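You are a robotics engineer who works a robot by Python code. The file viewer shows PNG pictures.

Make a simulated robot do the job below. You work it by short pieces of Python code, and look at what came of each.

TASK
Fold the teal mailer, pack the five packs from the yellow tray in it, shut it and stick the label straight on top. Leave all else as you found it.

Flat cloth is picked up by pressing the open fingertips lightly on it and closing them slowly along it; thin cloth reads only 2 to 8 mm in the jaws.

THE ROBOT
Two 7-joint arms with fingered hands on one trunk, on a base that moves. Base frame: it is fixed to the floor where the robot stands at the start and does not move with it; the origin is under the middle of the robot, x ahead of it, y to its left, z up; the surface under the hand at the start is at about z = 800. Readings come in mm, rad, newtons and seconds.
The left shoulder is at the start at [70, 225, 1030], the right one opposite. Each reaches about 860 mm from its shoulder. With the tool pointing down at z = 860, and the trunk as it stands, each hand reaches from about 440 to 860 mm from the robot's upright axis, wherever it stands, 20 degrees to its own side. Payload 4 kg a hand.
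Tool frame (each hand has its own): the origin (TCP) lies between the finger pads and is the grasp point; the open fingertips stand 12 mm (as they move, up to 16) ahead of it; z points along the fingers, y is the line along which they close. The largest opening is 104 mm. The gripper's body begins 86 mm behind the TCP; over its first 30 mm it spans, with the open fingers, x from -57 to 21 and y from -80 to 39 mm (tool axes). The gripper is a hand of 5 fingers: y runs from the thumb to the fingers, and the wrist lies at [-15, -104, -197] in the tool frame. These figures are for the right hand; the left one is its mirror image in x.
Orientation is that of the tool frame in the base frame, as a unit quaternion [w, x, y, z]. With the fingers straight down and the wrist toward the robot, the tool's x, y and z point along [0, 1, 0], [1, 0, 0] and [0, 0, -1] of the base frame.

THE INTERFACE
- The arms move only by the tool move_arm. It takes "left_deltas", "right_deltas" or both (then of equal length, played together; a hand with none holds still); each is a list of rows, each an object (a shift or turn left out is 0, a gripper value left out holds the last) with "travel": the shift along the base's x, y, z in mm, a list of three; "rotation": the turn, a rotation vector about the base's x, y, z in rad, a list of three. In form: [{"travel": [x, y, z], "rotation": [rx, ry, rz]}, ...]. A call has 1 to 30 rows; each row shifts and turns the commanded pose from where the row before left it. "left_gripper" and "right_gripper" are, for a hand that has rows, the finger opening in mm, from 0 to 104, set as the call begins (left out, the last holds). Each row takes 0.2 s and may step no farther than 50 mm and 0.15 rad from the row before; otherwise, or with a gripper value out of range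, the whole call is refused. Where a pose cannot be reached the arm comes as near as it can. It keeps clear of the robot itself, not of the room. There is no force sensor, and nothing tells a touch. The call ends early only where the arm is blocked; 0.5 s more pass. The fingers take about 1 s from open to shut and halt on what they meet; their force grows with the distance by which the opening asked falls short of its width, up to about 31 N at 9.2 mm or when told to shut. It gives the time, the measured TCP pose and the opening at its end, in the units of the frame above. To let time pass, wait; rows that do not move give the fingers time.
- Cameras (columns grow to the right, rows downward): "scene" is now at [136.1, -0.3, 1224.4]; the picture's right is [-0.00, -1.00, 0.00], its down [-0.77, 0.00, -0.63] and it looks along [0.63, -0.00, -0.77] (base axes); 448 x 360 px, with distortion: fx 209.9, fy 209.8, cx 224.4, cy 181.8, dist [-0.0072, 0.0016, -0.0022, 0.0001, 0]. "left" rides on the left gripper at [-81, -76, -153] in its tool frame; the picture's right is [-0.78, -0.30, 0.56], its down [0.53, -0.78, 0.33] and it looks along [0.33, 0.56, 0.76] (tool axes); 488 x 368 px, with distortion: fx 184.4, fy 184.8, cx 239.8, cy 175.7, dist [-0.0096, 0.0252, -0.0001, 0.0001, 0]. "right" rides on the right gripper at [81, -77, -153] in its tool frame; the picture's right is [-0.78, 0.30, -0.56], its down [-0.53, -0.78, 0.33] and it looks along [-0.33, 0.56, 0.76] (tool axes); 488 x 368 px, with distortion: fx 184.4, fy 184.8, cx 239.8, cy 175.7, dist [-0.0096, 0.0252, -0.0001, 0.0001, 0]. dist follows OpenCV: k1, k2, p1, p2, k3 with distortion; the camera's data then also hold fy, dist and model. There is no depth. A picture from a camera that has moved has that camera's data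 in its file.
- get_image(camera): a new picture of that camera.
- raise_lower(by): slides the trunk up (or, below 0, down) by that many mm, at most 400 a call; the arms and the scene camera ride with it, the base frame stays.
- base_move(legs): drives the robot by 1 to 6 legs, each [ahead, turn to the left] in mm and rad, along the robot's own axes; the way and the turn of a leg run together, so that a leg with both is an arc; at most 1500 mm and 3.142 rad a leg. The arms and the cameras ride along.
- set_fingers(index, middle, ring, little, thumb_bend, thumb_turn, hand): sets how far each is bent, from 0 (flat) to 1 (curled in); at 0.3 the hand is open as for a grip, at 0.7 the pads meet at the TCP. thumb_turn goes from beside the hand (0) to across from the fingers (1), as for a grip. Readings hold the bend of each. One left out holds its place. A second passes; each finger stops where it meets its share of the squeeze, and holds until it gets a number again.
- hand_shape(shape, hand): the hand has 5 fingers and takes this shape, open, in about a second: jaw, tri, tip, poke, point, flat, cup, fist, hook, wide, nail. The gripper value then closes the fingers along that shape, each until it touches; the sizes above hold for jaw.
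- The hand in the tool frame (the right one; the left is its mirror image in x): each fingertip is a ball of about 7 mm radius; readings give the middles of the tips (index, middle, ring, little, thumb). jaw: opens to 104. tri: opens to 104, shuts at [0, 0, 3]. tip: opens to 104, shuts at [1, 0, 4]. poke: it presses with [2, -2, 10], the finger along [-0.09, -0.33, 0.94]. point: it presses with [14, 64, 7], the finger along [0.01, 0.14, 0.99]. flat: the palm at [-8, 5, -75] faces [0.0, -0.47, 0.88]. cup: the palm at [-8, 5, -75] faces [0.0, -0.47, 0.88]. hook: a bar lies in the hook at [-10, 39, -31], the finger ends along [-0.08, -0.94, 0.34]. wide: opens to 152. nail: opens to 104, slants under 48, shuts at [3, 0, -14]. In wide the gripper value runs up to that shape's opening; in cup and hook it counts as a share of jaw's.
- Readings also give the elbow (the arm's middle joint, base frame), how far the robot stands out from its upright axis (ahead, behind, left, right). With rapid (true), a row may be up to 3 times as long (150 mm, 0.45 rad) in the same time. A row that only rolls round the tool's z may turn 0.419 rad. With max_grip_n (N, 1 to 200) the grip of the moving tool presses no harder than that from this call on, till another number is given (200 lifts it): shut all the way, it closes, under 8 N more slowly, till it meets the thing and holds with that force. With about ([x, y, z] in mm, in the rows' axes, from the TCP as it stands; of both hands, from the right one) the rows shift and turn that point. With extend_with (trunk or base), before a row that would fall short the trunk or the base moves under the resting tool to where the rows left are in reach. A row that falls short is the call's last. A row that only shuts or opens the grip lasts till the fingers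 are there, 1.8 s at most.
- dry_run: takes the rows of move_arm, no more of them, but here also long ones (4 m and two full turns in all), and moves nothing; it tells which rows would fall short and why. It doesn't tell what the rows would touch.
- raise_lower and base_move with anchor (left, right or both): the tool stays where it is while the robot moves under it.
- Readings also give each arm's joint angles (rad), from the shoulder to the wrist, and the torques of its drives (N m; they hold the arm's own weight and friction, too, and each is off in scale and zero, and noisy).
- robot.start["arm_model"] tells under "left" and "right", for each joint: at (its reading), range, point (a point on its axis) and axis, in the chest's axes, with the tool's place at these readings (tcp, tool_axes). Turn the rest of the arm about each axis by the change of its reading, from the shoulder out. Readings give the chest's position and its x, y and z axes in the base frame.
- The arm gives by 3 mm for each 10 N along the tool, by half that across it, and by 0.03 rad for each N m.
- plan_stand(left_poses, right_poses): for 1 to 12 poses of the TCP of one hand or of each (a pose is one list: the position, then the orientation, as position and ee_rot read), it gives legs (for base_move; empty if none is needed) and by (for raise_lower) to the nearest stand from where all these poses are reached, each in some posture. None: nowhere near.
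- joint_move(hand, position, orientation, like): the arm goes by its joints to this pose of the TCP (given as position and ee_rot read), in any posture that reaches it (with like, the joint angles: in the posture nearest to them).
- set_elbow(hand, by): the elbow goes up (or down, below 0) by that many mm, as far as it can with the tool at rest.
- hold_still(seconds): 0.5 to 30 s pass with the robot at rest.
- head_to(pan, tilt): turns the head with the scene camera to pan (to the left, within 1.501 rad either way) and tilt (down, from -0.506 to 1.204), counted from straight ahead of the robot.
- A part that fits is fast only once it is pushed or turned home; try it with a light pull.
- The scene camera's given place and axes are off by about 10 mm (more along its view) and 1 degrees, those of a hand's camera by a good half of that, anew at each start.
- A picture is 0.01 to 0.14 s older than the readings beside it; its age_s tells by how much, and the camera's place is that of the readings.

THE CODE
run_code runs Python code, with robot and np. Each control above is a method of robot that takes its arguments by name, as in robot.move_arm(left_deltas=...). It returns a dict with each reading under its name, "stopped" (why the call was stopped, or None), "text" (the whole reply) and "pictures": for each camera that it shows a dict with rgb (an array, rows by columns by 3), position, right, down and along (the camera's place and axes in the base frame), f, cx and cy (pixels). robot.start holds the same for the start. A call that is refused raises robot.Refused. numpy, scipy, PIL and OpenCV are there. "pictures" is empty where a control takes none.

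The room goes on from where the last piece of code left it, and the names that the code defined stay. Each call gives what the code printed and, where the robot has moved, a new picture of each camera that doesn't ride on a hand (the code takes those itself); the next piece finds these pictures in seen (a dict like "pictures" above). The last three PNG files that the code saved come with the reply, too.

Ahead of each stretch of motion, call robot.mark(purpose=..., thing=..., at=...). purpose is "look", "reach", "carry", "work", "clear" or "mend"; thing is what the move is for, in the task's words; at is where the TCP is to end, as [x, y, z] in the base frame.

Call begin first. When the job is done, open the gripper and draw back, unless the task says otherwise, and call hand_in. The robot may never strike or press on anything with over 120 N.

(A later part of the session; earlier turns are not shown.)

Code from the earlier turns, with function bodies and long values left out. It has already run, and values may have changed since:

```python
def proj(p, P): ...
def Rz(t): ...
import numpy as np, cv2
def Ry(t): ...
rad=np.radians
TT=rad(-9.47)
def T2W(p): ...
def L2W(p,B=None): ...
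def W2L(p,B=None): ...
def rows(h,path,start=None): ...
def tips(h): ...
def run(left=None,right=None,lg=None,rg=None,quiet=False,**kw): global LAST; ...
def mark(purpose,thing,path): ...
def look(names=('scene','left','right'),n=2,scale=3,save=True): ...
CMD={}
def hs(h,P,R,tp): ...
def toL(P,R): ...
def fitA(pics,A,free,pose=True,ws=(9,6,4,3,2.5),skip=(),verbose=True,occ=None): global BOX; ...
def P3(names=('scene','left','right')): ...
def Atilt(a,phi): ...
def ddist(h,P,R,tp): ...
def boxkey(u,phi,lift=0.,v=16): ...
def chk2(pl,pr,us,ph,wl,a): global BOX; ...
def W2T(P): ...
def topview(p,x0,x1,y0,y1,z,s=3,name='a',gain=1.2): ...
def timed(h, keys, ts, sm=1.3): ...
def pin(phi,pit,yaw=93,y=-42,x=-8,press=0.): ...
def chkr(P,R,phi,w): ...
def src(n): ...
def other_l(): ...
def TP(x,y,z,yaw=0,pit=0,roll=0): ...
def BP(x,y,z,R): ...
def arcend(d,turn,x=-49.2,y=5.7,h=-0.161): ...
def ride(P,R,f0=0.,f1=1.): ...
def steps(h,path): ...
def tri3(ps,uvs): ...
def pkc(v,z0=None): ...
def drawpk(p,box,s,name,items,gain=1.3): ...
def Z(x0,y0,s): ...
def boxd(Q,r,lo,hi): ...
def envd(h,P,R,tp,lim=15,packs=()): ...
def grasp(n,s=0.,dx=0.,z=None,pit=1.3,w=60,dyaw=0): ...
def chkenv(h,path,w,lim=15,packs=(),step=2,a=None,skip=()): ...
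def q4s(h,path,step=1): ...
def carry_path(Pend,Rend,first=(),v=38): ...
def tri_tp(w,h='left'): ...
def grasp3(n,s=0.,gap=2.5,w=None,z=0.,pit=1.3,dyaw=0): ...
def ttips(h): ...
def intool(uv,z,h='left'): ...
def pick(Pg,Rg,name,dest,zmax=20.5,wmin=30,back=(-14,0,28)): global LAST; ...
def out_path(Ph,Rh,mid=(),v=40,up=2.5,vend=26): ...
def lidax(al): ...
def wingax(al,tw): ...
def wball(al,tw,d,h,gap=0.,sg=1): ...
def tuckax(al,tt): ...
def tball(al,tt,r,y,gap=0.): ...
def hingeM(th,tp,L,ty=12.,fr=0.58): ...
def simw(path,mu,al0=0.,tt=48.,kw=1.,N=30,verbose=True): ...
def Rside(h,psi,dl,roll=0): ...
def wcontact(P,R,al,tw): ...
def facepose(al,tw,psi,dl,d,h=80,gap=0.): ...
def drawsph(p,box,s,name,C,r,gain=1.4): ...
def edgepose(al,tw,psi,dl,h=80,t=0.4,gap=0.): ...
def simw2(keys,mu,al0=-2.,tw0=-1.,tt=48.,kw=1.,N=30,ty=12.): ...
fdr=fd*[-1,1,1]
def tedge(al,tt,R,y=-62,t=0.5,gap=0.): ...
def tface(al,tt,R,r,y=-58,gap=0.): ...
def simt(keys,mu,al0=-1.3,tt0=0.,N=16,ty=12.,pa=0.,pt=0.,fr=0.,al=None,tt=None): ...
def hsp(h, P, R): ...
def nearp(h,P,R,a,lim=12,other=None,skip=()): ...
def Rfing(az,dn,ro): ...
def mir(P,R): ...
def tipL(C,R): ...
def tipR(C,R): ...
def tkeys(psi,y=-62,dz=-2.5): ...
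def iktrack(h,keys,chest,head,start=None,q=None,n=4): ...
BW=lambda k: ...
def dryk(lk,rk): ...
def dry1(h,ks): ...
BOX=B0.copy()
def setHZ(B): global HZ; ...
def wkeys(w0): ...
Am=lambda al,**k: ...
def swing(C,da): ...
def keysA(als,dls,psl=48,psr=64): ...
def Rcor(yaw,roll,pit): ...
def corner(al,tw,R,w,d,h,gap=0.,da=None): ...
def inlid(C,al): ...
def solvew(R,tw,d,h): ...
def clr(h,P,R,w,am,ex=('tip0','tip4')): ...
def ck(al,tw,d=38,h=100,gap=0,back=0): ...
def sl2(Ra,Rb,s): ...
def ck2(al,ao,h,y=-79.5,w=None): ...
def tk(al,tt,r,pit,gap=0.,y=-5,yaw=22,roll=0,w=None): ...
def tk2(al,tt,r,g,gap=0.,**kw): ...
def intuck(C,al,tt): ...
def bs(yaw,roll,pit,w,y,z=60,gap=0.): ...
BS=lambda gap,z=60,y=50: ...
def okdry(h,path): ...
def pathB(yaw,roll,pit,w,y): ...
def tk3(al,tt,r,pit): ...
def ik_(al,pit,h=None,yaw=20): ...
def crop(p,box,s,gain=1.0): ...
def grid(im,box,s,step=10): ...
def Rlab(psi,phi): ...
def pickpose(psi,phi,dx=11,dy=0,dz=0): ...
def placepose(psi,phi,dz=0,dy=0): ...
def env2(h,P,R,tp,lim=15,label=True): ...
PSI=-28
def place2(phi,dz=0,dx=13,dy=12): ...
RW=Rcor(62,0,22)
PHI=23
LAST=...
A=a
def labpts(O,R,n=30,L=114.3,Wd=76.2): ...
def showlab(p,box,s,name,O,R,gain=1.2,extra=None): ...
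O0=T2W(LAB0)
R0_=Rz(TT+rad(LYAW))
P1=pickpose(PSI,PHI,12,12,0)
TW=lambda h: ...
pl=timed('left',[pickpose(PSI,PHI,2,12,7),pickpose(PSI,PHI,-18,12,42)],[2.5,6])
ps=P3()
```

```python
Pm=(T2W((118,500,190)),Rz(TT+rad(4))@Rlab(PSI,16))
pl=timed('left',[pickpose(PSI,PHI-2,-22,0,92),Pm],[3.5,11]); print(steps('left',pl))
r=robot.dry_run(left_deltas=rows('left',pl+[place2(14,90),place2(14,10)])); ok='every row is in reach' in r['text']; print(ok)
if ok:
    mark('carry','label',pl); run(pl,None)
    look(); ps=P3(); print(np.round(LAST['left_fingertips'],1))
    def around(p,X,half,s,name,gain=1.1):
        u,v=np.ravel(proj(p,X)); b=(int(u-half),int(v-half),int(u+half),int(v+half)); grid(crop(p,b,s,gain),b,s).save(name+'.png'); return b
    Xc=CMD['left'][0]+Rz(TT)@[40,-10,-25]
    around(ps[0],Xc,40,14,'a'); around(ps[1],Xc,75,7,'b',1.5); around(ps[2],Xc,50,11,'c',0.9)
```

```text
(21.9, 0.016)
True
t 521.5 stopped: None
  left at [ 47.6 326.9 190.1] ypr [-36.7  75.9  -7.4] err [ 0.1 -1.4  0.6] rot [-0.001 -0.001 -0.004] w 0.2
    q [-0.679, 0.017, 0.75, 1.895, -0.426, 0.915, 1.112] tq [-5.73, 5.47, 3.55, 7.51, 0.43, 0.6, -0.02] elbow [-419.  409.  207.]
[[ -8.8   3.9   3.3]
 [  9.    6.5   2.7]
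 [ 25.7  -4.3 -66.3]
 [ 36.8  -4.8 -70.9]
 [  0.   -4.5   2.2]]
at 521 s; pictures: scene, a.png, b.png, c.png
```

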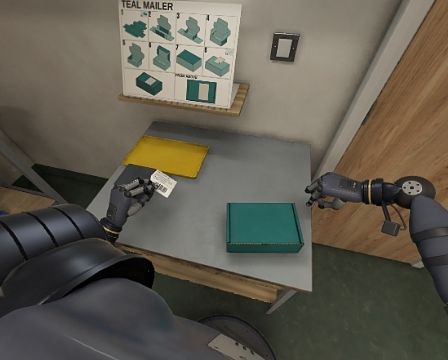

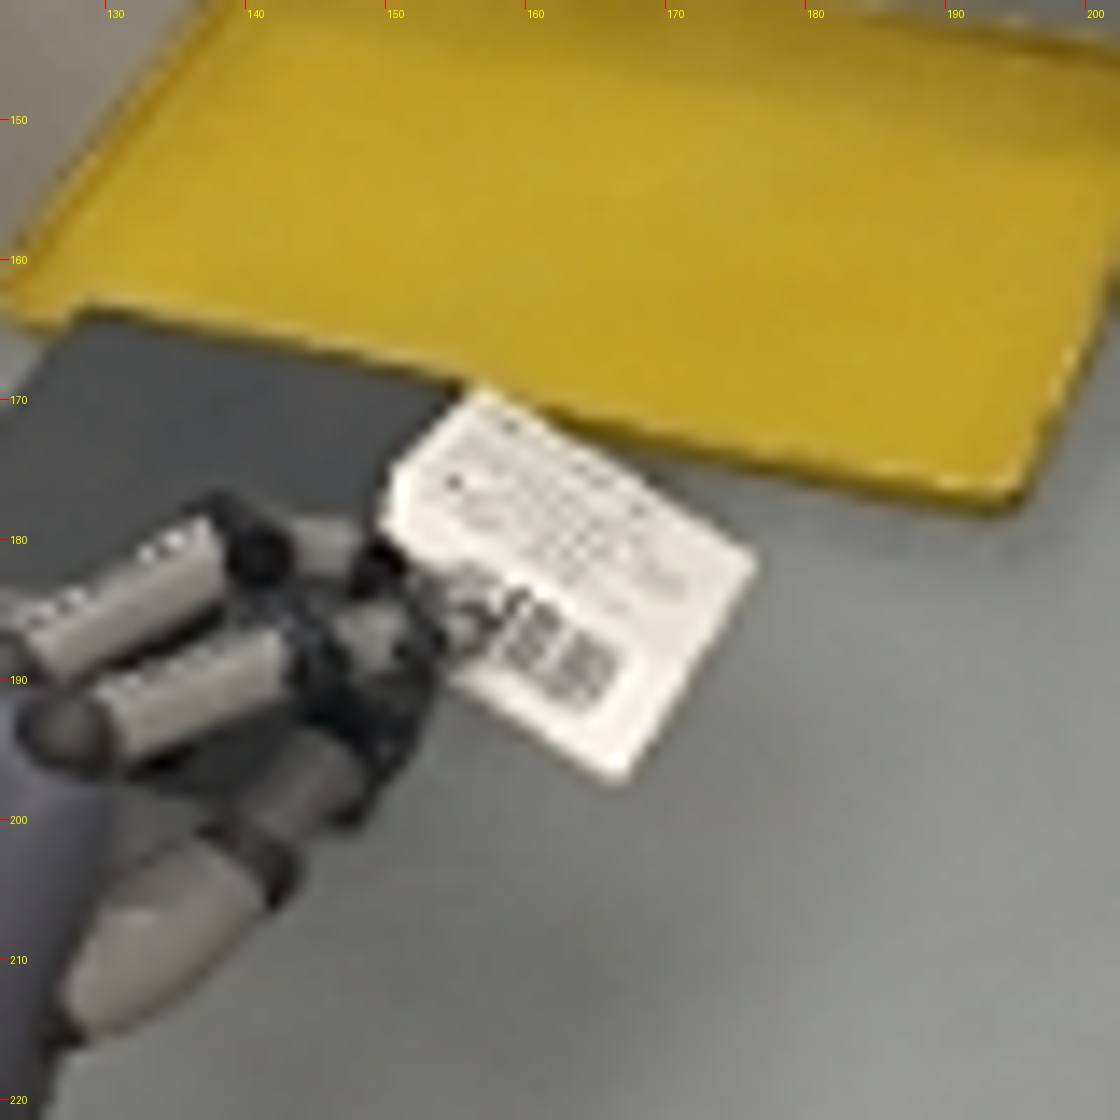

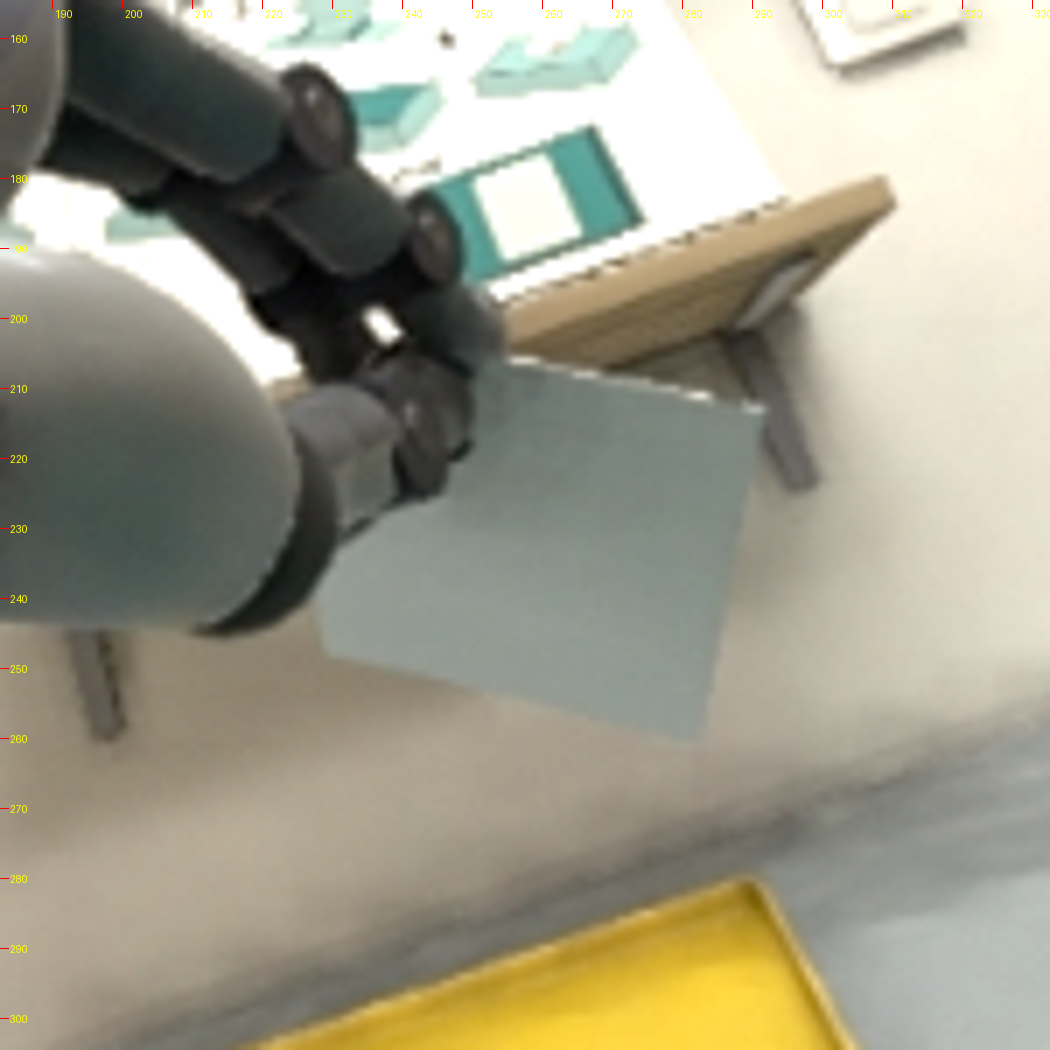

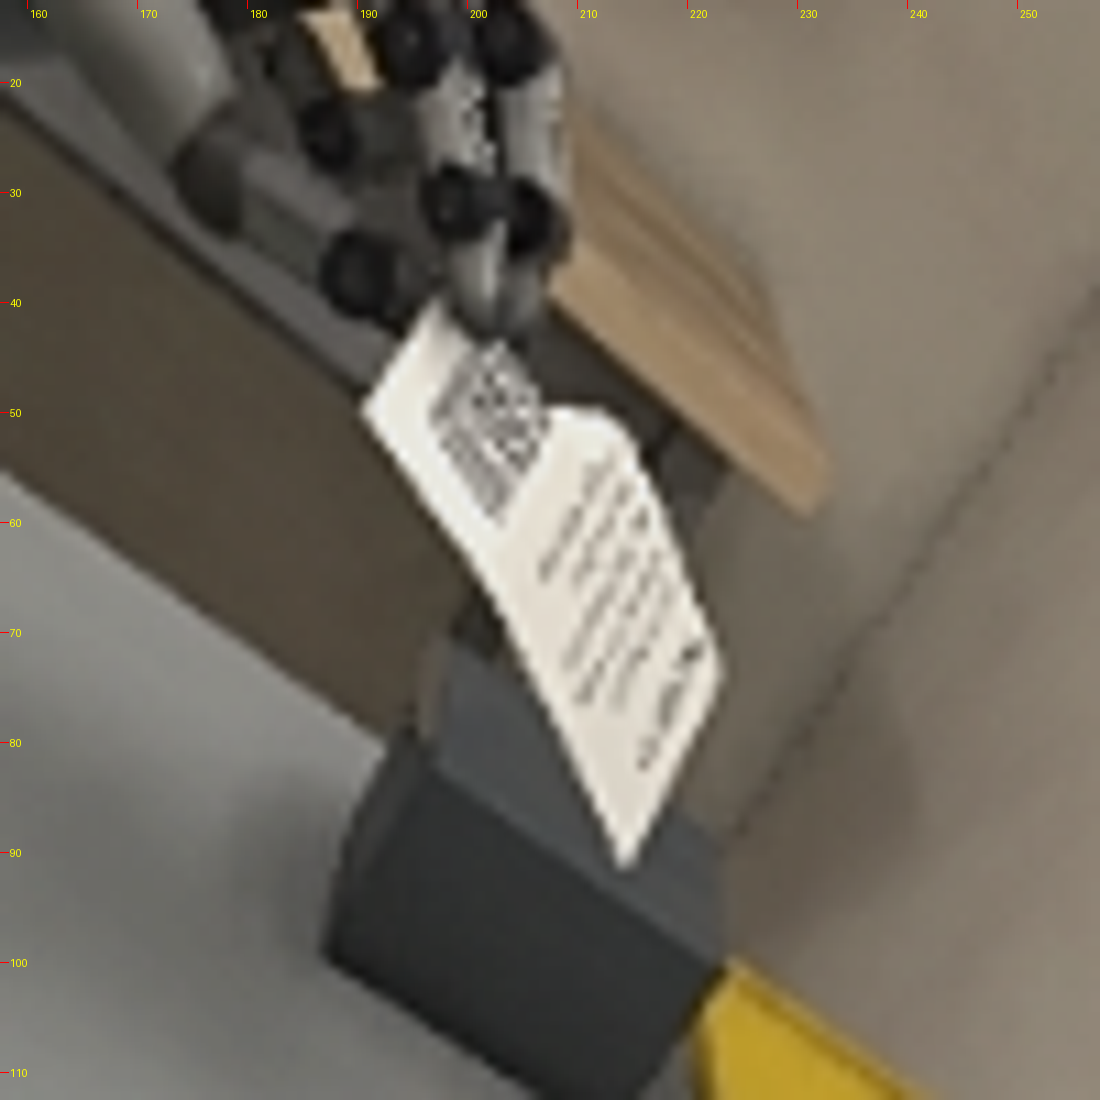

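```python
PICS13=ps
obs={'farL':([0,1,2],[(157.0,168.9),(229.2,248.1),(223.5,73.9)]),'farR':([0,1,2],[(176.8,181.5),(282.5,260.9),(214.3,91.6)]),'nearR':([0,1,2],[(166.8,197.6),(291.8,212.8),(190.2,49.6)]),'kinkL':([0,2],[(150.7,174.7),(213.1,50)])}
def trilab(ps,obs):
    out={}
    for k,(ii,uvs) in obs.items():
        pp_=[ps[i] for i in ii]; r=tri3(pp_,uvs); X=r[0] if isinstance(r,tuple) else r; out[k]=np.array(X); print(k,'table',W2T(X).round(1),'box',W2L(X).round(1),'tool',((X-CMD['left'][0])@CMD['left'][1]).round(1),[np.round(np.ravel(proj(p,X))-uv,1).tolist() for p,uv in zip(pp_,uvs)])
    return out
Q=trilab(ps,obs)
e=Q['farL']-Q['farR']; l=Q['farR']-Q['nearR']
print(np.linalg.norm(e),np.linalg.norm(l),(e@Rz(TT)/np.linalg.norm(e)).round(2),(l@Rz(TT)/np.linalg.norm(l)).round(2),e@l/np.linalg.norm(e)/np.linalg.norm(l))
print('tips',np.array([W2T(t) for t in TW('left')]).round(1)[[0,1,4]])
```

```text
farL table [213.1 540.2 156.2] box [149.4 345.3 155.7] tool [78.  -5.5 75.4] [[0.0, -0.1], [-0.2, -0.4], [-0.2, 0.2]]
farR table [204.7 474.5 118.6] box [125.9 283.4 118.1] tool [ 19.7 -45.3 104. ] [[-0.2, 0.0], [0.3, -0.1], [0.1, 0.1]]
nearR table [105.4 455.3 169.3] box [ 24.9 287.8 168.8] tool [-43.  -24.2  12.3] [[-0.1, -0.0], [0.5, 0.2], [0.1, -0.0]]
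kinkL table [156.8 525.1 190.9] box [ 91.1 343.7 190.4] tool [37.9 12.  23.7] [[-0.1, 0.6], [0.7, 0.0]]
76.12764684162617 113.10843583466334 [0.11 0.86 0.49] [ 0.88  0.17 -0.45] 0.022986689486636874
tips [[119.  489.4 194.7]
 [126.1 505.9 195. ]
 [119.2 497.7 185.7]]
at 521 s; pictures: none, as the robot has not moved
```

```python
def labframe(Q):
    P,R=CMD['left']; e=Q['farL']-Q['farR']; e/=np.linalg.norm(e); l=Q['farR']-Q['nearR']; l-=e*(l@e); l/=np.linalg.norm(l)
    return ((Q['farL']+Q['farR'])/2-P)@R, R.T@np.c_[l,e,np.cross(l,e)]
Ft,Lt=labframe(Q); print(Ft.round(1),Lt.round(2))
YL=-20.
def lay(tau,dz=0,dx=0,dy=0):
    R=Ry(rad(tau))@Lt.T; return BW((np.array([57.5+dx,YL+dy,74.8+dz])-R@Ft,R))
tpl=np.array(LAST['left_fingertips'])
for tau in (28,24,20,17):
    p=lay(tau); print(tau,toL(*p)[0].round(),env2('left',*p,tpl,30,False),'thumb',(toL(*p)[0]+toL(*p)[1]@tpl[4]).round(), 'wrist',W2T(p[0]+p[1]@[15,-104,-197]).round())
Ph=lay(24,28)
mid=(T2W((128,300,185)),sl2(CMD['left'][1],Ph[1],0.65))
pl=timed('left',[mid,Ph],[6.5,13]); print(steps('left',pl),toL(*Ph)[0])
r=robot.dry_run(left_deltas=rows('left',pl+[lay(24,0),lay(19,0),lay(19,10,-50,20)])); print(' | '.join(l for l in r['text'].split('\n') if 'fingertips at' not in l)[:420])
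print([ (W2L(p[0]+p[1]@((Q['farR']-CMD['left'][0])@CMD['left'][1]))).round().tolist() for p in pl])
```

```text
[ 48.9 -25.4  89.7] [[ 0.54  0.77 -0.35]
 [-0.2   0.52  0.83]
 [ 0.82 -0.38  0.43]]
28 [-35. -11. 124.] ['box~tmcp 15.5'] thumb [-34. -14. 120.] wrist [-86. 135.  30.]
24 [-38. -11. 117.] ['table~cuff 22.0', 'box~tmcp 6.7'] thumb [-37. -14. 113.] wrist [-82. 136.  10.]
20 [-41. -11. 110.] ['table~cuff 9.8', 'box~tmcp -1.4'] thumb [-40. -14. 107.] wrist [-77. 137. -10.]
17 [-43. -11. 105.] ['table~cuff 1.9', 'box~tmcp -5.0'] thumb [-41. -14. 102.] wrist [-72. 138. -25.]
(30.8, 0.062) [-38.458 -10.507 145.043]
every row is in reach
[[124.0, 271.0, 119.0], [121.0, 241.0, 121.0], [117.0, 210.0, 123.0], [113.0, 179.0, 125.0], [109.0, 148.0, 127.0], [105.0, 117.0, 129.0], [101.0, 88.0, 131.0], [95.0, 64.0, 128.0], [88.0, 42.0, 124.0], [82.0, 20.0, 119.0], [75.0, -1.0, 115.0], [68.0, -23.0, 110.0], [62.0, -44.0, 106.0], [58.0, -57.0, 103.0], [57.0, -58.0, 103.0]]
at 521 s; pictures: scene
```

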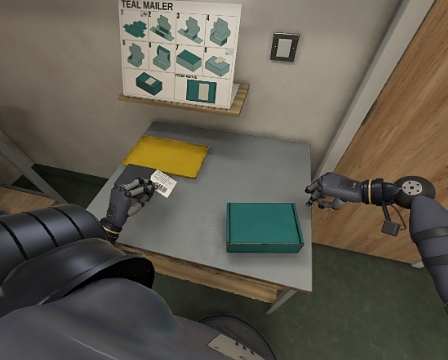

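```python
Ph=lay(28,22)
mid=(T2W((130,300,190)),sl2(CMD['left'][1],Ph[1],0.65))
pl=timed('left',[mid,(Ph[0]+[0,12,6],Ph[1]),Ph],[6.5,12.5,14]); print(steps('left',pl))
r=robot.dry_run(left_deltas=rows('left',pl+[lay(28,0),lay(24,0),lay(24,10,-50,20)])); ok='every row is in reach' in r['text']; print(ok)
if ok:
    mark('carry','label',pl); run(pl,None)
    look(); ps=P3(); print(np.round(LAST['left_fingertips'],1))
    Xc=L2W((10,-20,105)); BXS=[around(ps[0],Xc,45,13,'a',1.0), around(ps[1],Xc,85,7,'b',1.4), around(ps[2],Xc,85,7,'c',0.8)]; print(BXS)
```

```text
(30.8, 0.062)
True
t 527.4 stopped: None
  left at [-35.  -11.8 146.9] ypr [-21.6  89.4 -34.1] err [ 0.3 -1.3  1.3] rot [0.006 0.004 0.002] w 0.3
    q [-0.162, 0.04, -0.771, 1.475, 0.937, 1.517, -0.562] tq [3.8, -4.56, -0.38, 7.41, -1.0, 0.15, -0.16] elbow [-299.  310.  146.]
[[ -8.    4.3   3.1]
 [ 10.3   5.1   4.2]
 [ 25.7  -4.3 -66.3]
 [ 36.8  -4.8 -70.9]
 [  0.6  -2.7   2. ]]
[(225, 168, 315, 258), (164, 164, 334, 334), (106, 82, 276, 252)]
at 527 s; pictures: scene, a.png, b.png, c.png
```

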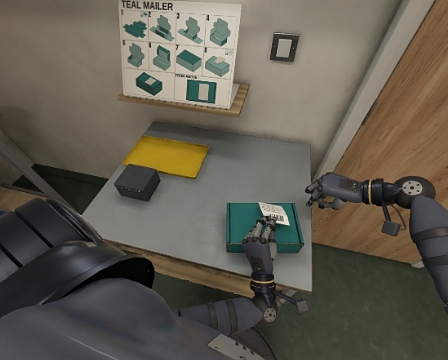

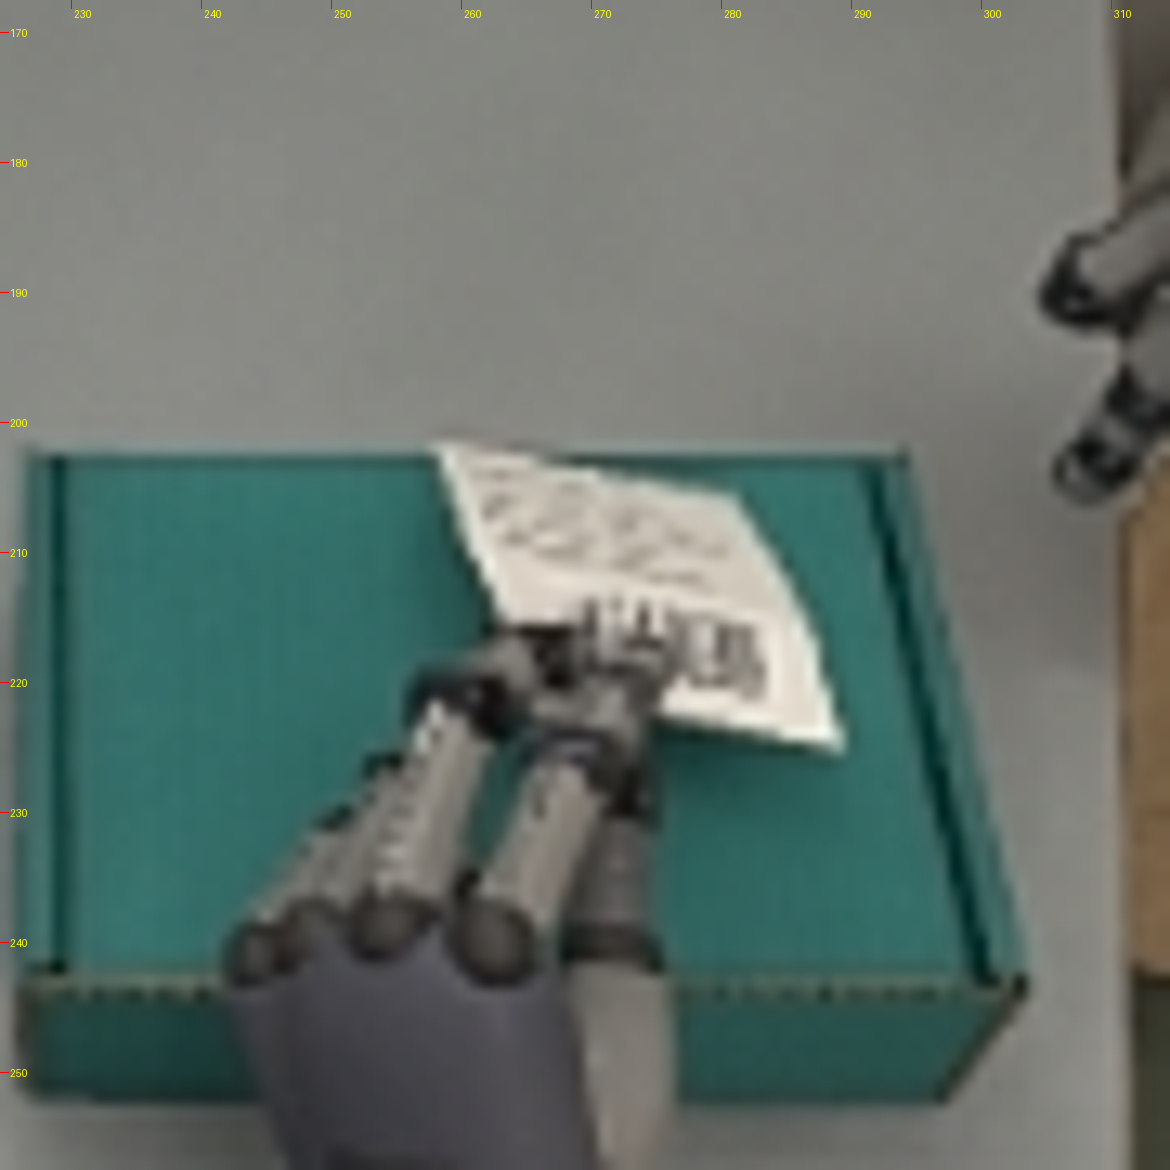

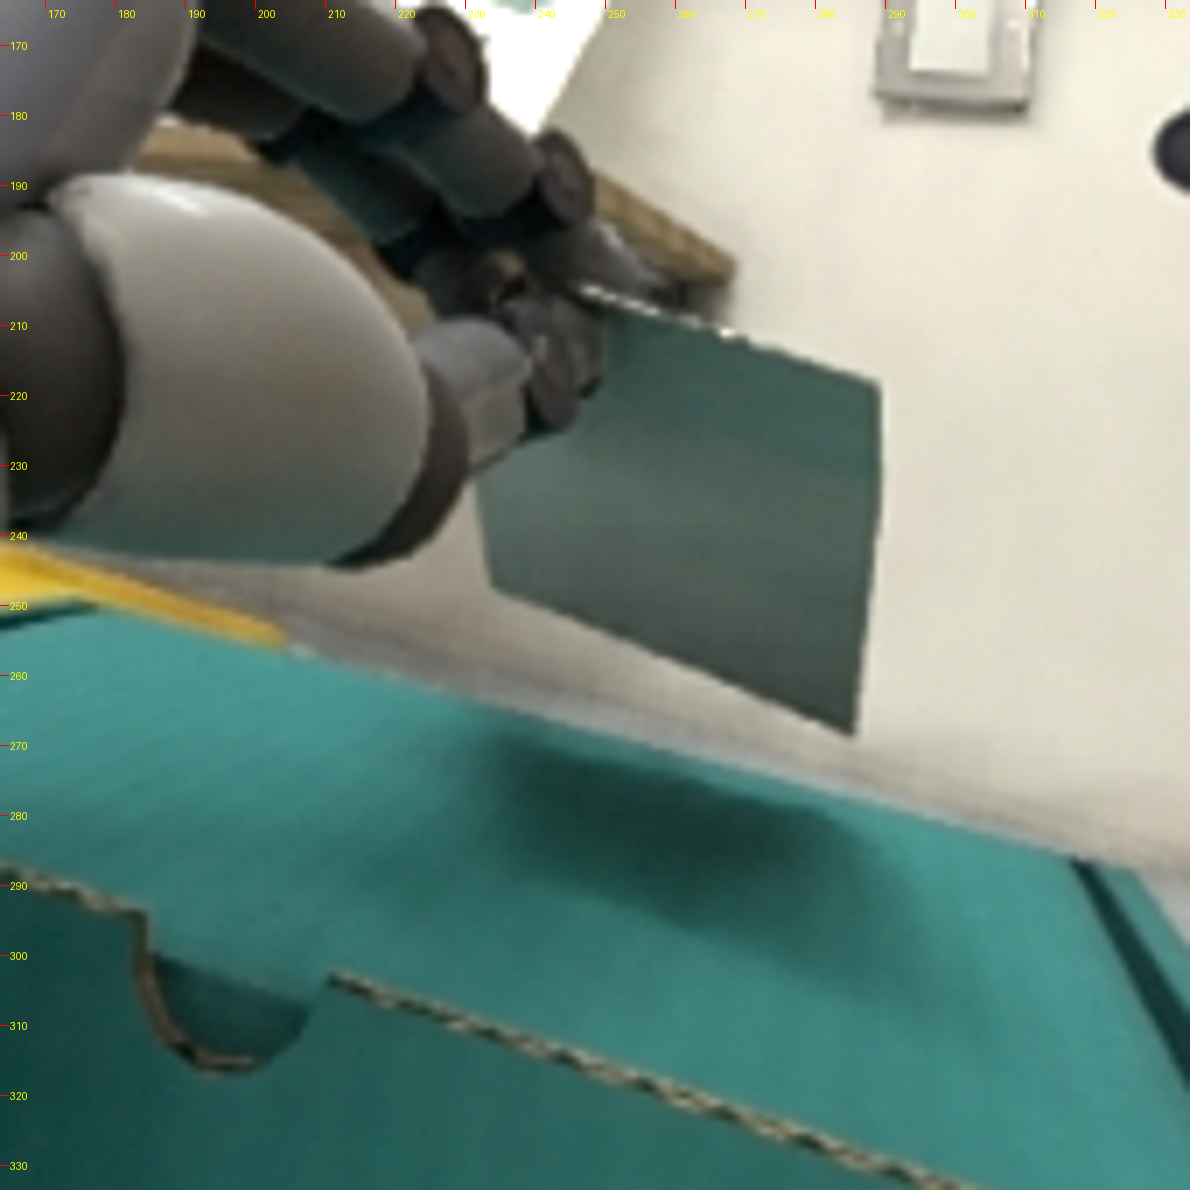

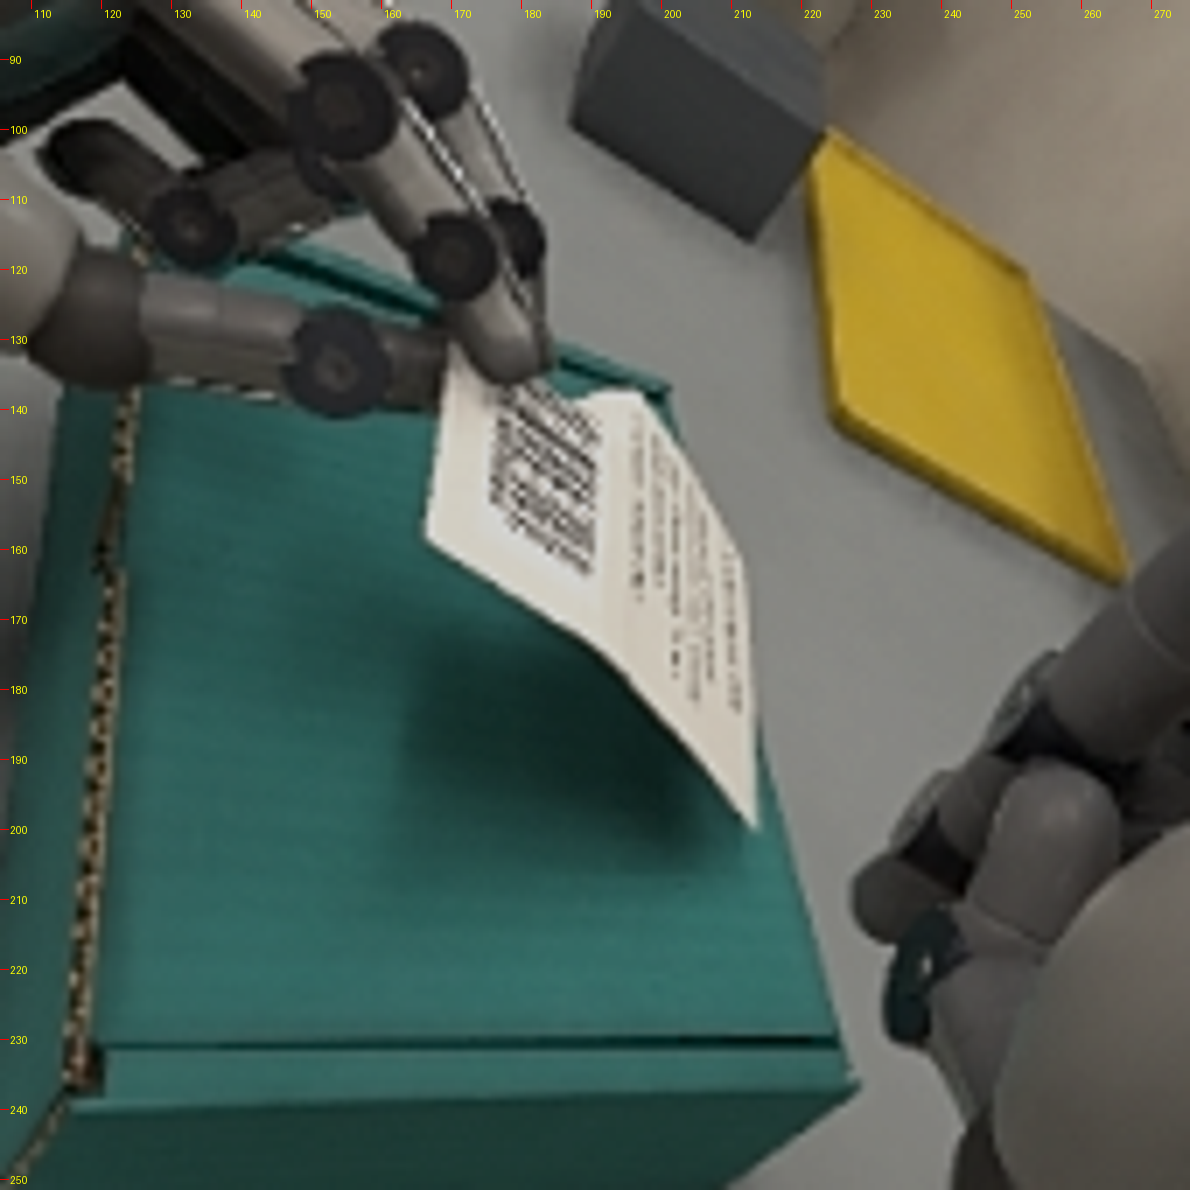

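```python
PICS14=ps
def px(i,x,y,S=(13,7,7)): return (BXS[i][0]+x/S[i]-.5,BXS[i][1]+y/S[i]-.5)
def report(Q):
    e=(Q['farL']-Q['farR'])@Rz(BOX[3]); l=(Q['farR']-Q['nearR'])@Rz(BOX[3]); print('w %.1f l %.1f'%(np.linalg.norm(e),np.linalg.norm(l)),'edge yaw %.1f roll %.1f'%(np.degrees(np.arctan2(-e[0],e[1])),np.degrees(np.arcsin(e[2]/np.linalg.norm(e)))),'side yaw %.1f slope %.1f'%(np.degrees(np.arctan2(l[1],l[0])),np.degrees(np.arcsin(-l[2]/np.linalg.norm(l)))),'F',W2L((Q['farL']+Q['farR'])/2).round(1))
obs={'farL':([0,1,2],[px(0,432,440),px(1,492,587),px(2,742,555)]),'farR':([0,1,2],[px(0,737,495),px(1,855,740),px(2,758,835)]),'nearR':([0,1,2],[px(0,843,752),px(1,880,383),px(2,424,538)])}
a=fitA(ps,A,['lid','B','F']); print(BOX)
Q=trilab(ps,obs); report(Q); print(tips('left').round(1)[[0,1,4]])
```

```text
shift [-0.  -0.7 -0. ] {'lid': '90.3(0.3)', 'B': '90.9(0.2)', 'F': '91.0(0.2)'} n [309, 145, 251] rms 0.53
[ 493.024 -133.783  800.5      0.069]
farL table [202.1 195.9  99.6] box [58.7 13.7 99.1] tool [73.2 -6.1 78.4] [[0.1, 0.3], [-0.8, -0.9], [0.4, 0.8]]
farR table [211.2 120.   88.8] box [ 49.9 -62.2  88.3] tool [ 18.4 -56.5  98.8] [[-0.2, 0.2], [0.1, -0.4], [0.3, 0.3]]
nearR table [114.3 101.2 144.4] box [-48.8 -58.  143.9] tool [-40.1 -29.5   5.5] [[-0.0, -0.0], [-0.2, -0.4], [-0.2, 0.3]]
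w 77.2 l 113.3 edge yaw -6.6 roll 8.1 side yaw -2.4 slope 29.4 F [ 54.3 -24.2  93.7]
[[-33.6 -16.1 154.9]
 [-26.8  -2.  145.3]
 [-33.5 -12.7 144.3]]
at 527 s; pictures: none, as the robot has not moved
```

```python
A=a; Ft,Lt=labframe(Q); tpl=np.array(LAST['left_fingertips'])
for tau in (31,29,26,23):
    p=lay(tau); print(tau,toL(*p)[0].round(),env2('left',*p,tpl,30,False),'wrist',W2T(p[0]+p[1]@[15,-104,-197]).round())
Ph=lay(29.5,8,-1)
pl=timed('left',[Ph],[4]); print(steps('left',pl),toL(*Ph)[0])
r=robot.dry_run(left_deltas=rows('left',pl+[lay(29.5,0),lay(26,0),lay(26,10,-50,20)])); ok='every row is in reach' in r['text']; print(' | '.join(l for l in r['text'].split('\n') if 'fingertips at' not in l)[:420])
```

```text
31 [-32.  -9. 128.] ['box~dip3 20.3'] wrist [-79. 100.  39.]
29 [-34.  -9. 125.] ['box~dip3 15.9'] wrist [-77. 101.  29.]
26 [-36.  -9. 120.] ['table~cuff 19.6', 'box~dip3 9.6'] wrist [-74. 101.  14.]
23 [-38.  -9. 115.] ['table~cuff 9.4', 'box~tmcp 4.0'] wrist [-71. 102.  -1.]
(3.1, 0.045) [-34.22   -8.662 133.441]
every row is in reach
at 527 s; pictures: scene
```

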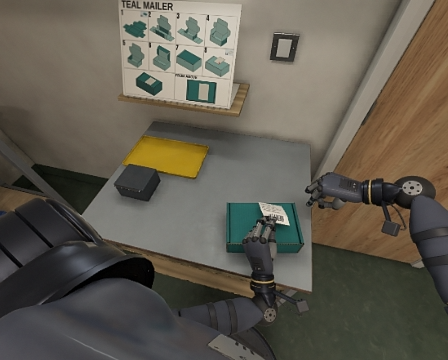

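```python
mark('carry','label',pl); run(pl,None)
look(); ps=P3(); print(np.round(LAST['left_fingertips'],1))
Xc=L2W((15,-20,100)); BXS=[around(ps[0],Xc,45,13,'a',1.0), around(ps[1],Xc,85,7,'b',1.4), around(ps[2],Xc,85,7,'c',0.8)]; print(BXS)
```

```text
t 529.1 stopped: None
  left at [-34.   -9.9 134.9] ypr [-16.7  92.3 -42.2] err [ 0.2 -1.2  1.5] rot [-0.     0.007  0.002] w 0.3
    q [-0.054, -0.023, -0.838, 1.316, 1.051, 1.747, -0.49] tq [4.95, -6.76, -0.02, 7.31, -1.1, 0.09, -0.13] elbow [-280.  272.  143.]
[[ -7.9   3.7   3.7]
 [  8.9   5.6   3. ]
 [ 25.7  -4.3 -66.3]
 [ 36.8  -4.8 -70.9]
 [  0.6  -2.7   2. ]]
[(225, 168, 315, 258), (168, 159, 338, 329), (108, 85, 278, 255)]
at 529 s; pictures: scene, a.png, b.png, c.png
```

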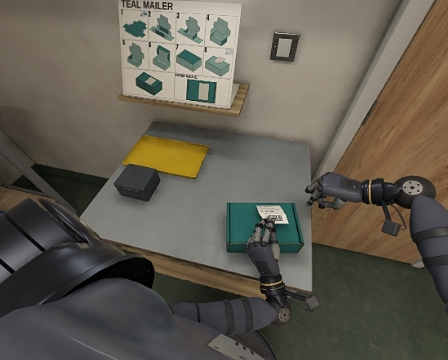

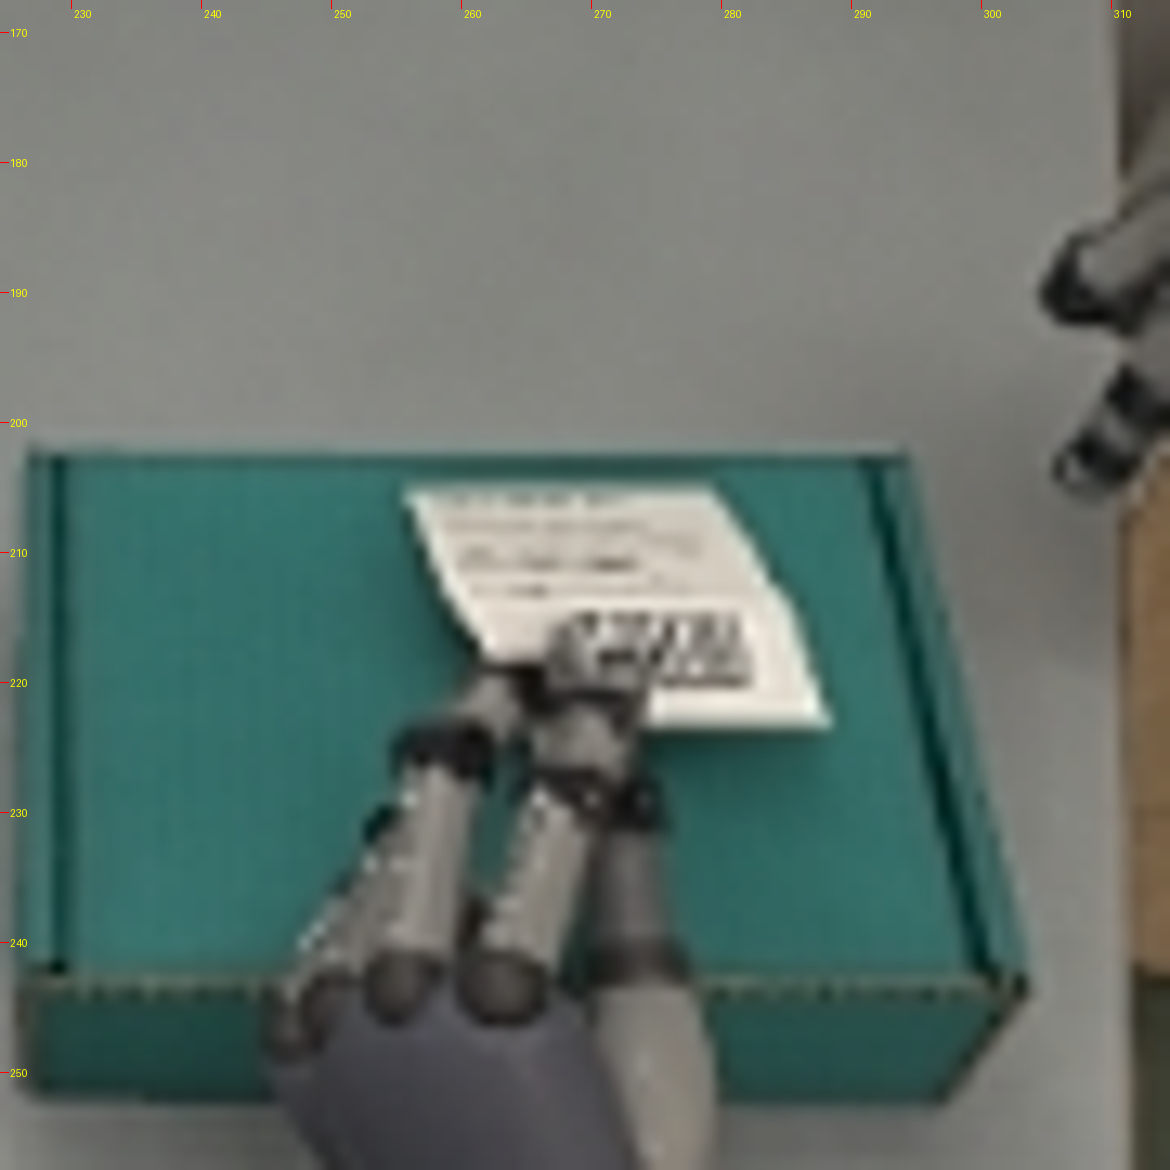

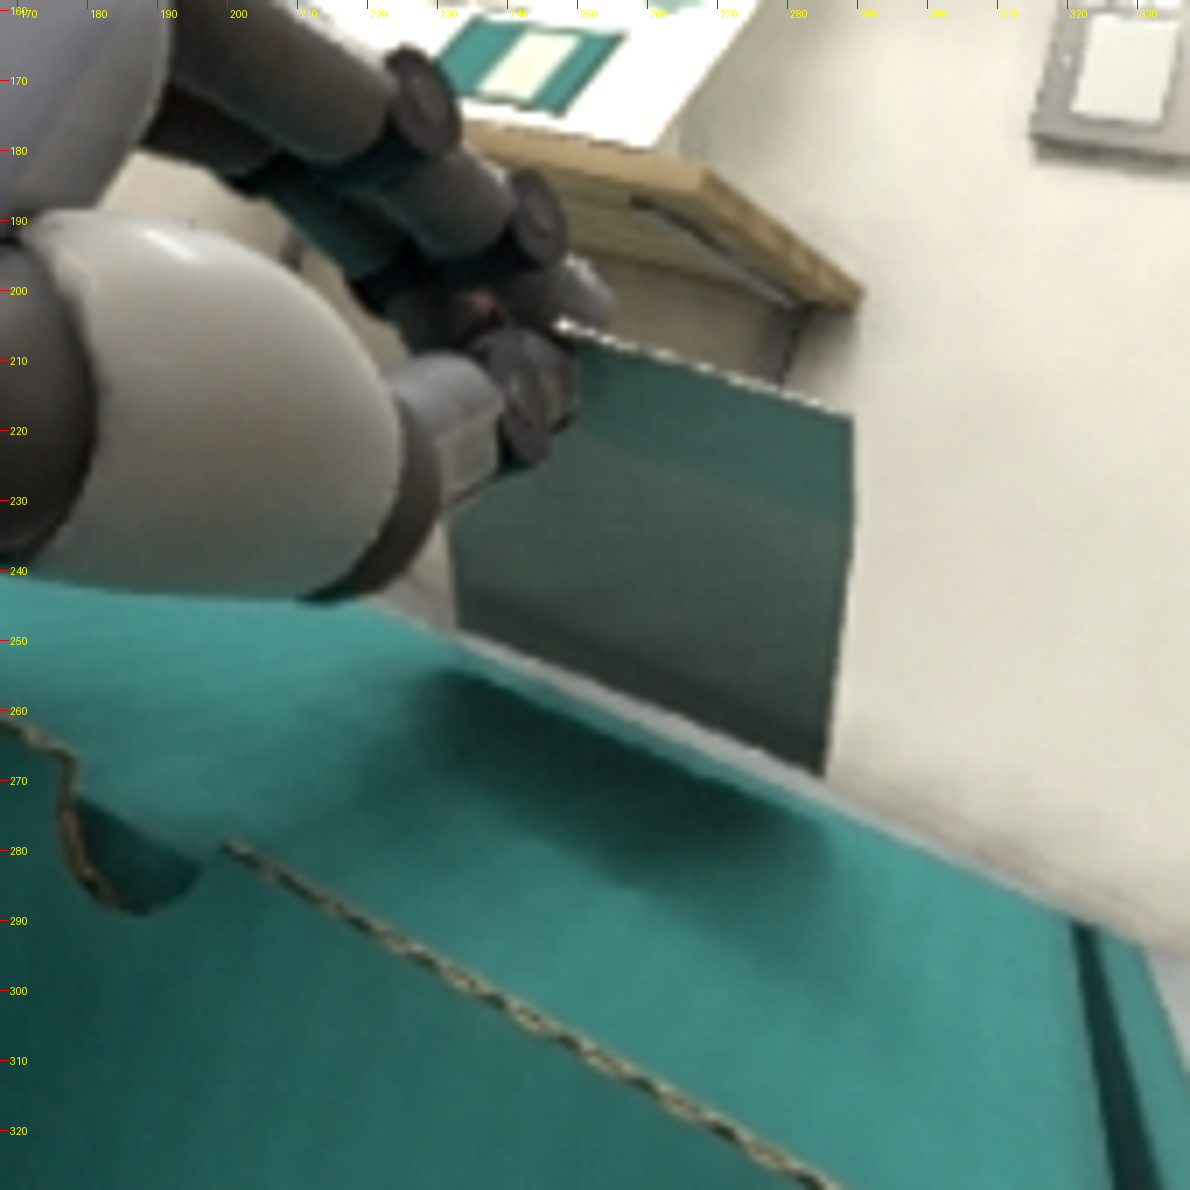

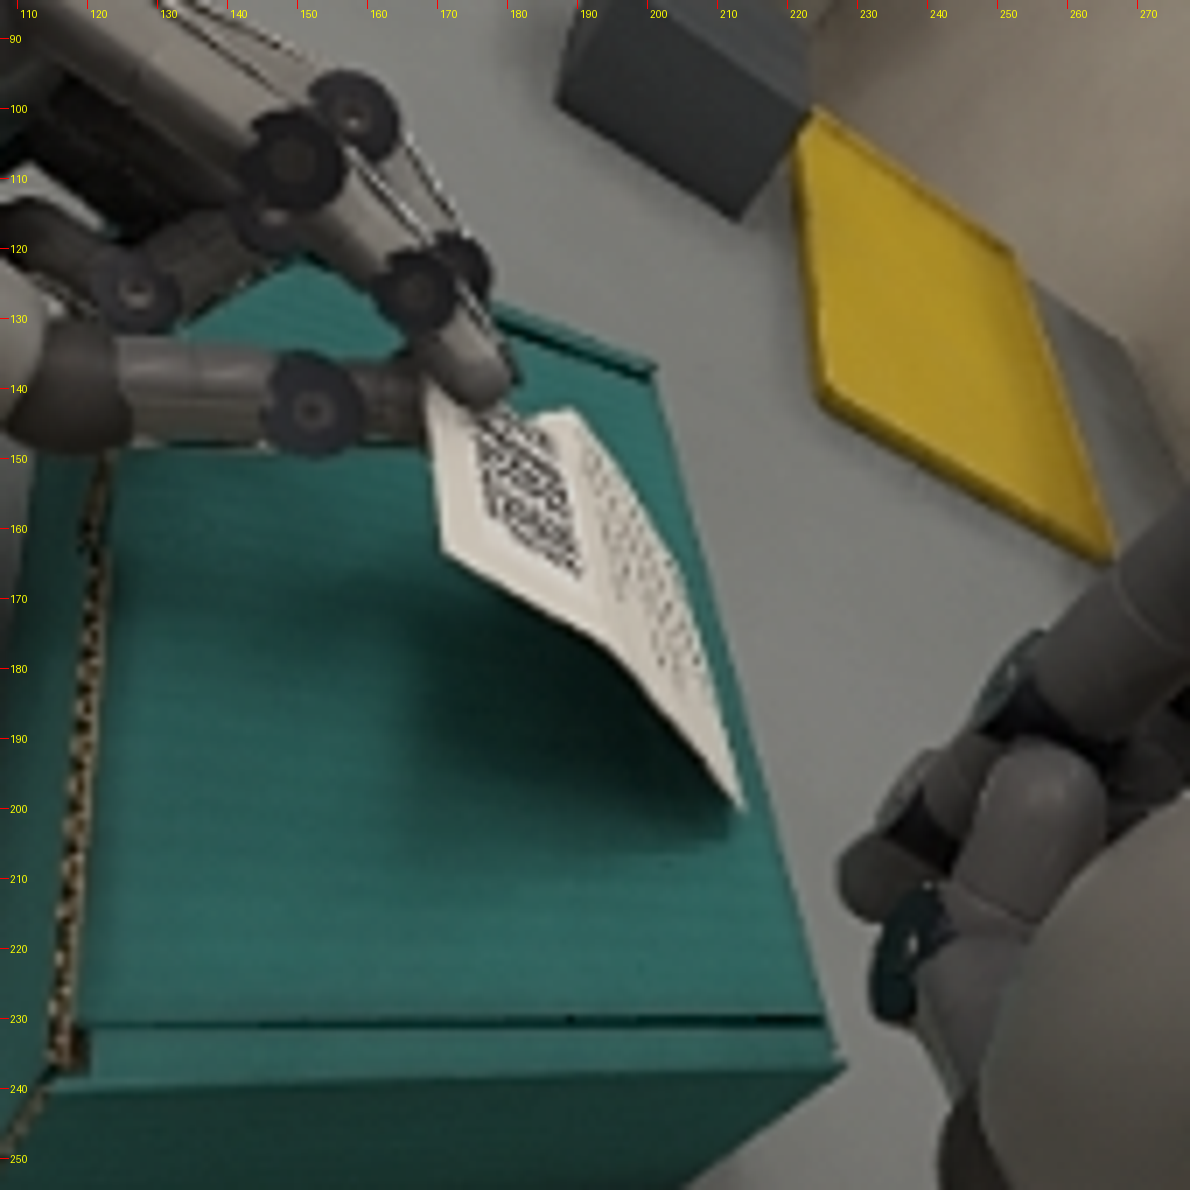

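```python
PICS15=ps
obs={'farL':([0,1,2],[px(0,402,487),px(1,457,628),px(2,668,555)]),'farR':([0,1,2],[px(0,711,484),px(1,826,778),px(2,747,815)]),'nearR':([0,1,2],[px(0,833,728),px(1,853,417),px(2,443,552)])}
Q=trilab(ps,obs); report(Q)
Ft,Lt=labframe(Q)
# right finger: way to the far end, clearance to the left hand
pL=lay(29.5,-1.5); print(toL(*pL)[0],toL(*CMD['left'])[0]); oth=hs('left',*toL(*pL),np.array(LAST['left_fingertips']))
for x,y,z in((46,-45,125),(46,-20,100),(46,-20,82),(46,5,82),(46,-45,82),(25,-20,82)):
    p=tipR((x,y,z),RW); C,r,nm=hsp('right',*p); D=np.linalg.norm(C[:,None]-oth[0][None],axis=2)-r[:,None]-oth[1][None]; i,j=np.unravel_index(D.argmin(),D.shape)
    lb=[(nm[k],C[k].round().tolist()) for k in range(len(C)) if k>2 and -45<C[k,0]<60 and -65<C[k,1]<25 and C[k,2]-r[k]<75+(57-C[k,0])*0.75+5]
    print(x,y,z,nm[i],oth[2][j],D[i,j].round(),lb)
print(RW@fdr)
```

```text
farL table [196.9 200.9  81.8] box [54.7 19.9 81.3] tool [74.7 -6.6 76.3] [[0.0, 0.5], [-0.9, -1.4], [1.0, 1.1]]
farR table [216.7 125.6  82.6] box [ 56.6 -58.   82.1] tool [ 19.3 -56.6  98.6] [[-0.1, 0.3], [-0.3, -0.7], [0.5, 0.5]]
nearR table [121.8 102.9 139.7] box [-41.1 -58.1 139.2] tool [-40.4 -29.1   6.7] [[0.0, 0.0], [-0.1, -0.2], [0.0, 0.2]]
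w 77.9 l 113.1 edge yaw 1.3 roll -0.6 side yaw 0.1 slope 30.3 F [ 55.7 -19.1  81.7]
[-32.835  -7.991 123.853] [-34.22   -8.662 133.441]
46 -45 125 dip0 tip0 67.0 []
46 -20 100 tip_ip tip0 52.0 []
46 -20 82 palm tip0 51.0 [('tph', [21.0, -61.0, 114.0])]
46 5 82 thenar tip0 35.0 [('tph', [21.0, -36.0, 114.0]), ('tmcp', [16.0, -46.0, 113.0])]
46 -45 82 ph0 tip0 60.0 []
25 -20 82 ph0 tip0 33.0 [('tip_ip', [5.0, -50.0, 115.0]), ('tph', [0.0, -61.0, 114.0])]
[ 0.101 -0.001 -0.995]
at 529 s; pictures: none, as the robot has not moved
```

```python
RW2=Rcor(82,0,20)
pT=lay(30,-0.3); print(toL(*pT)[0])
PRc,RRc=toL(*CMD['right'])
pr=timed('right',[BW(tipR((46,-65,135),sl2(RRc,RW2,0.7))),BW(tipR((54,-20,106),RW2))],[3.5,7]); 
pl=timed('left',[pT],[4]); pl=pl+[pl[-1]]*(len(pr)-len(pl)); print(steps('left',pl),steps('right',pr))
C,r,nm=hsp('right',*tipR((49,-20,82),RW2)); print([(nm[k],C[k].round().tolist()) for k in range(len(C)) if k>2 and -45<C[k,0]<60 and -70<C[k,1]<25 and C[k,2]-r[k]<75+(57-C[k,0])*0.85+8])
r=robot.dry_run(right_deltas=rows('right',pr+[BW(tipR(c,RW2)) for c in((49,-20,80),(49,8,80),(49,-48,80),(0,-20,80),(-48,8,80),(-48,-48,80))])); ok='every row is in reach' in r['text']; print(ok)
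if ok:
    mark('carry','label',pl); run(pl,pr)
    look(); ps=P3()
    Xc=L2W((15,-20,100)); BXS=[around(ps[0],Xc,45,13,'a',1.0), around(ps[1],Xc,85,7,'b',1.4), around(ps[2],Xc,100,6,'c',0.8)]; print(BXS)
```

```text
[-32.39   -7.991 125.84 ]
(2.0, 0.007) (19.6, 0.07)
[]
True
t 531.2 stopped: None
  left at [-33.1  -8.4 124.9] ypr [-18.6  92.8 -41.4] err [-0.7 -0.4 -0.9] rot [ 0.001  0.002 -0.001] w 0.3
    q [-0.052, -0.009, -0.84, 1.288, 1.051, 1.742, -0.456] tq [5.65, -5.29, -0.06, 7.24, -1.04, 0.25, -0.12] elbow [-279.  277.  146.]
  right at [ 57.6 -23.8 110.6] ypr [81.9 20.2  0.4] err [ 1.8 -2.4  1.4] rot [ 0.004  0.006 -0.001] w 0.0
    q [0.946, -0.035, -0.972, 0.82, 1.71, -1.328, -1.471] tq [19.51, -4.27, 2.43, 5.51, 0.9, 0.04, -0.01] elbow [-262. -213.  290.]
[(224, 168, 314, 258), (169, 153, 339, 323), (98, 95, 298, 295)]
at 531 s; pictures: scene, a.png, b.png, c.png
```

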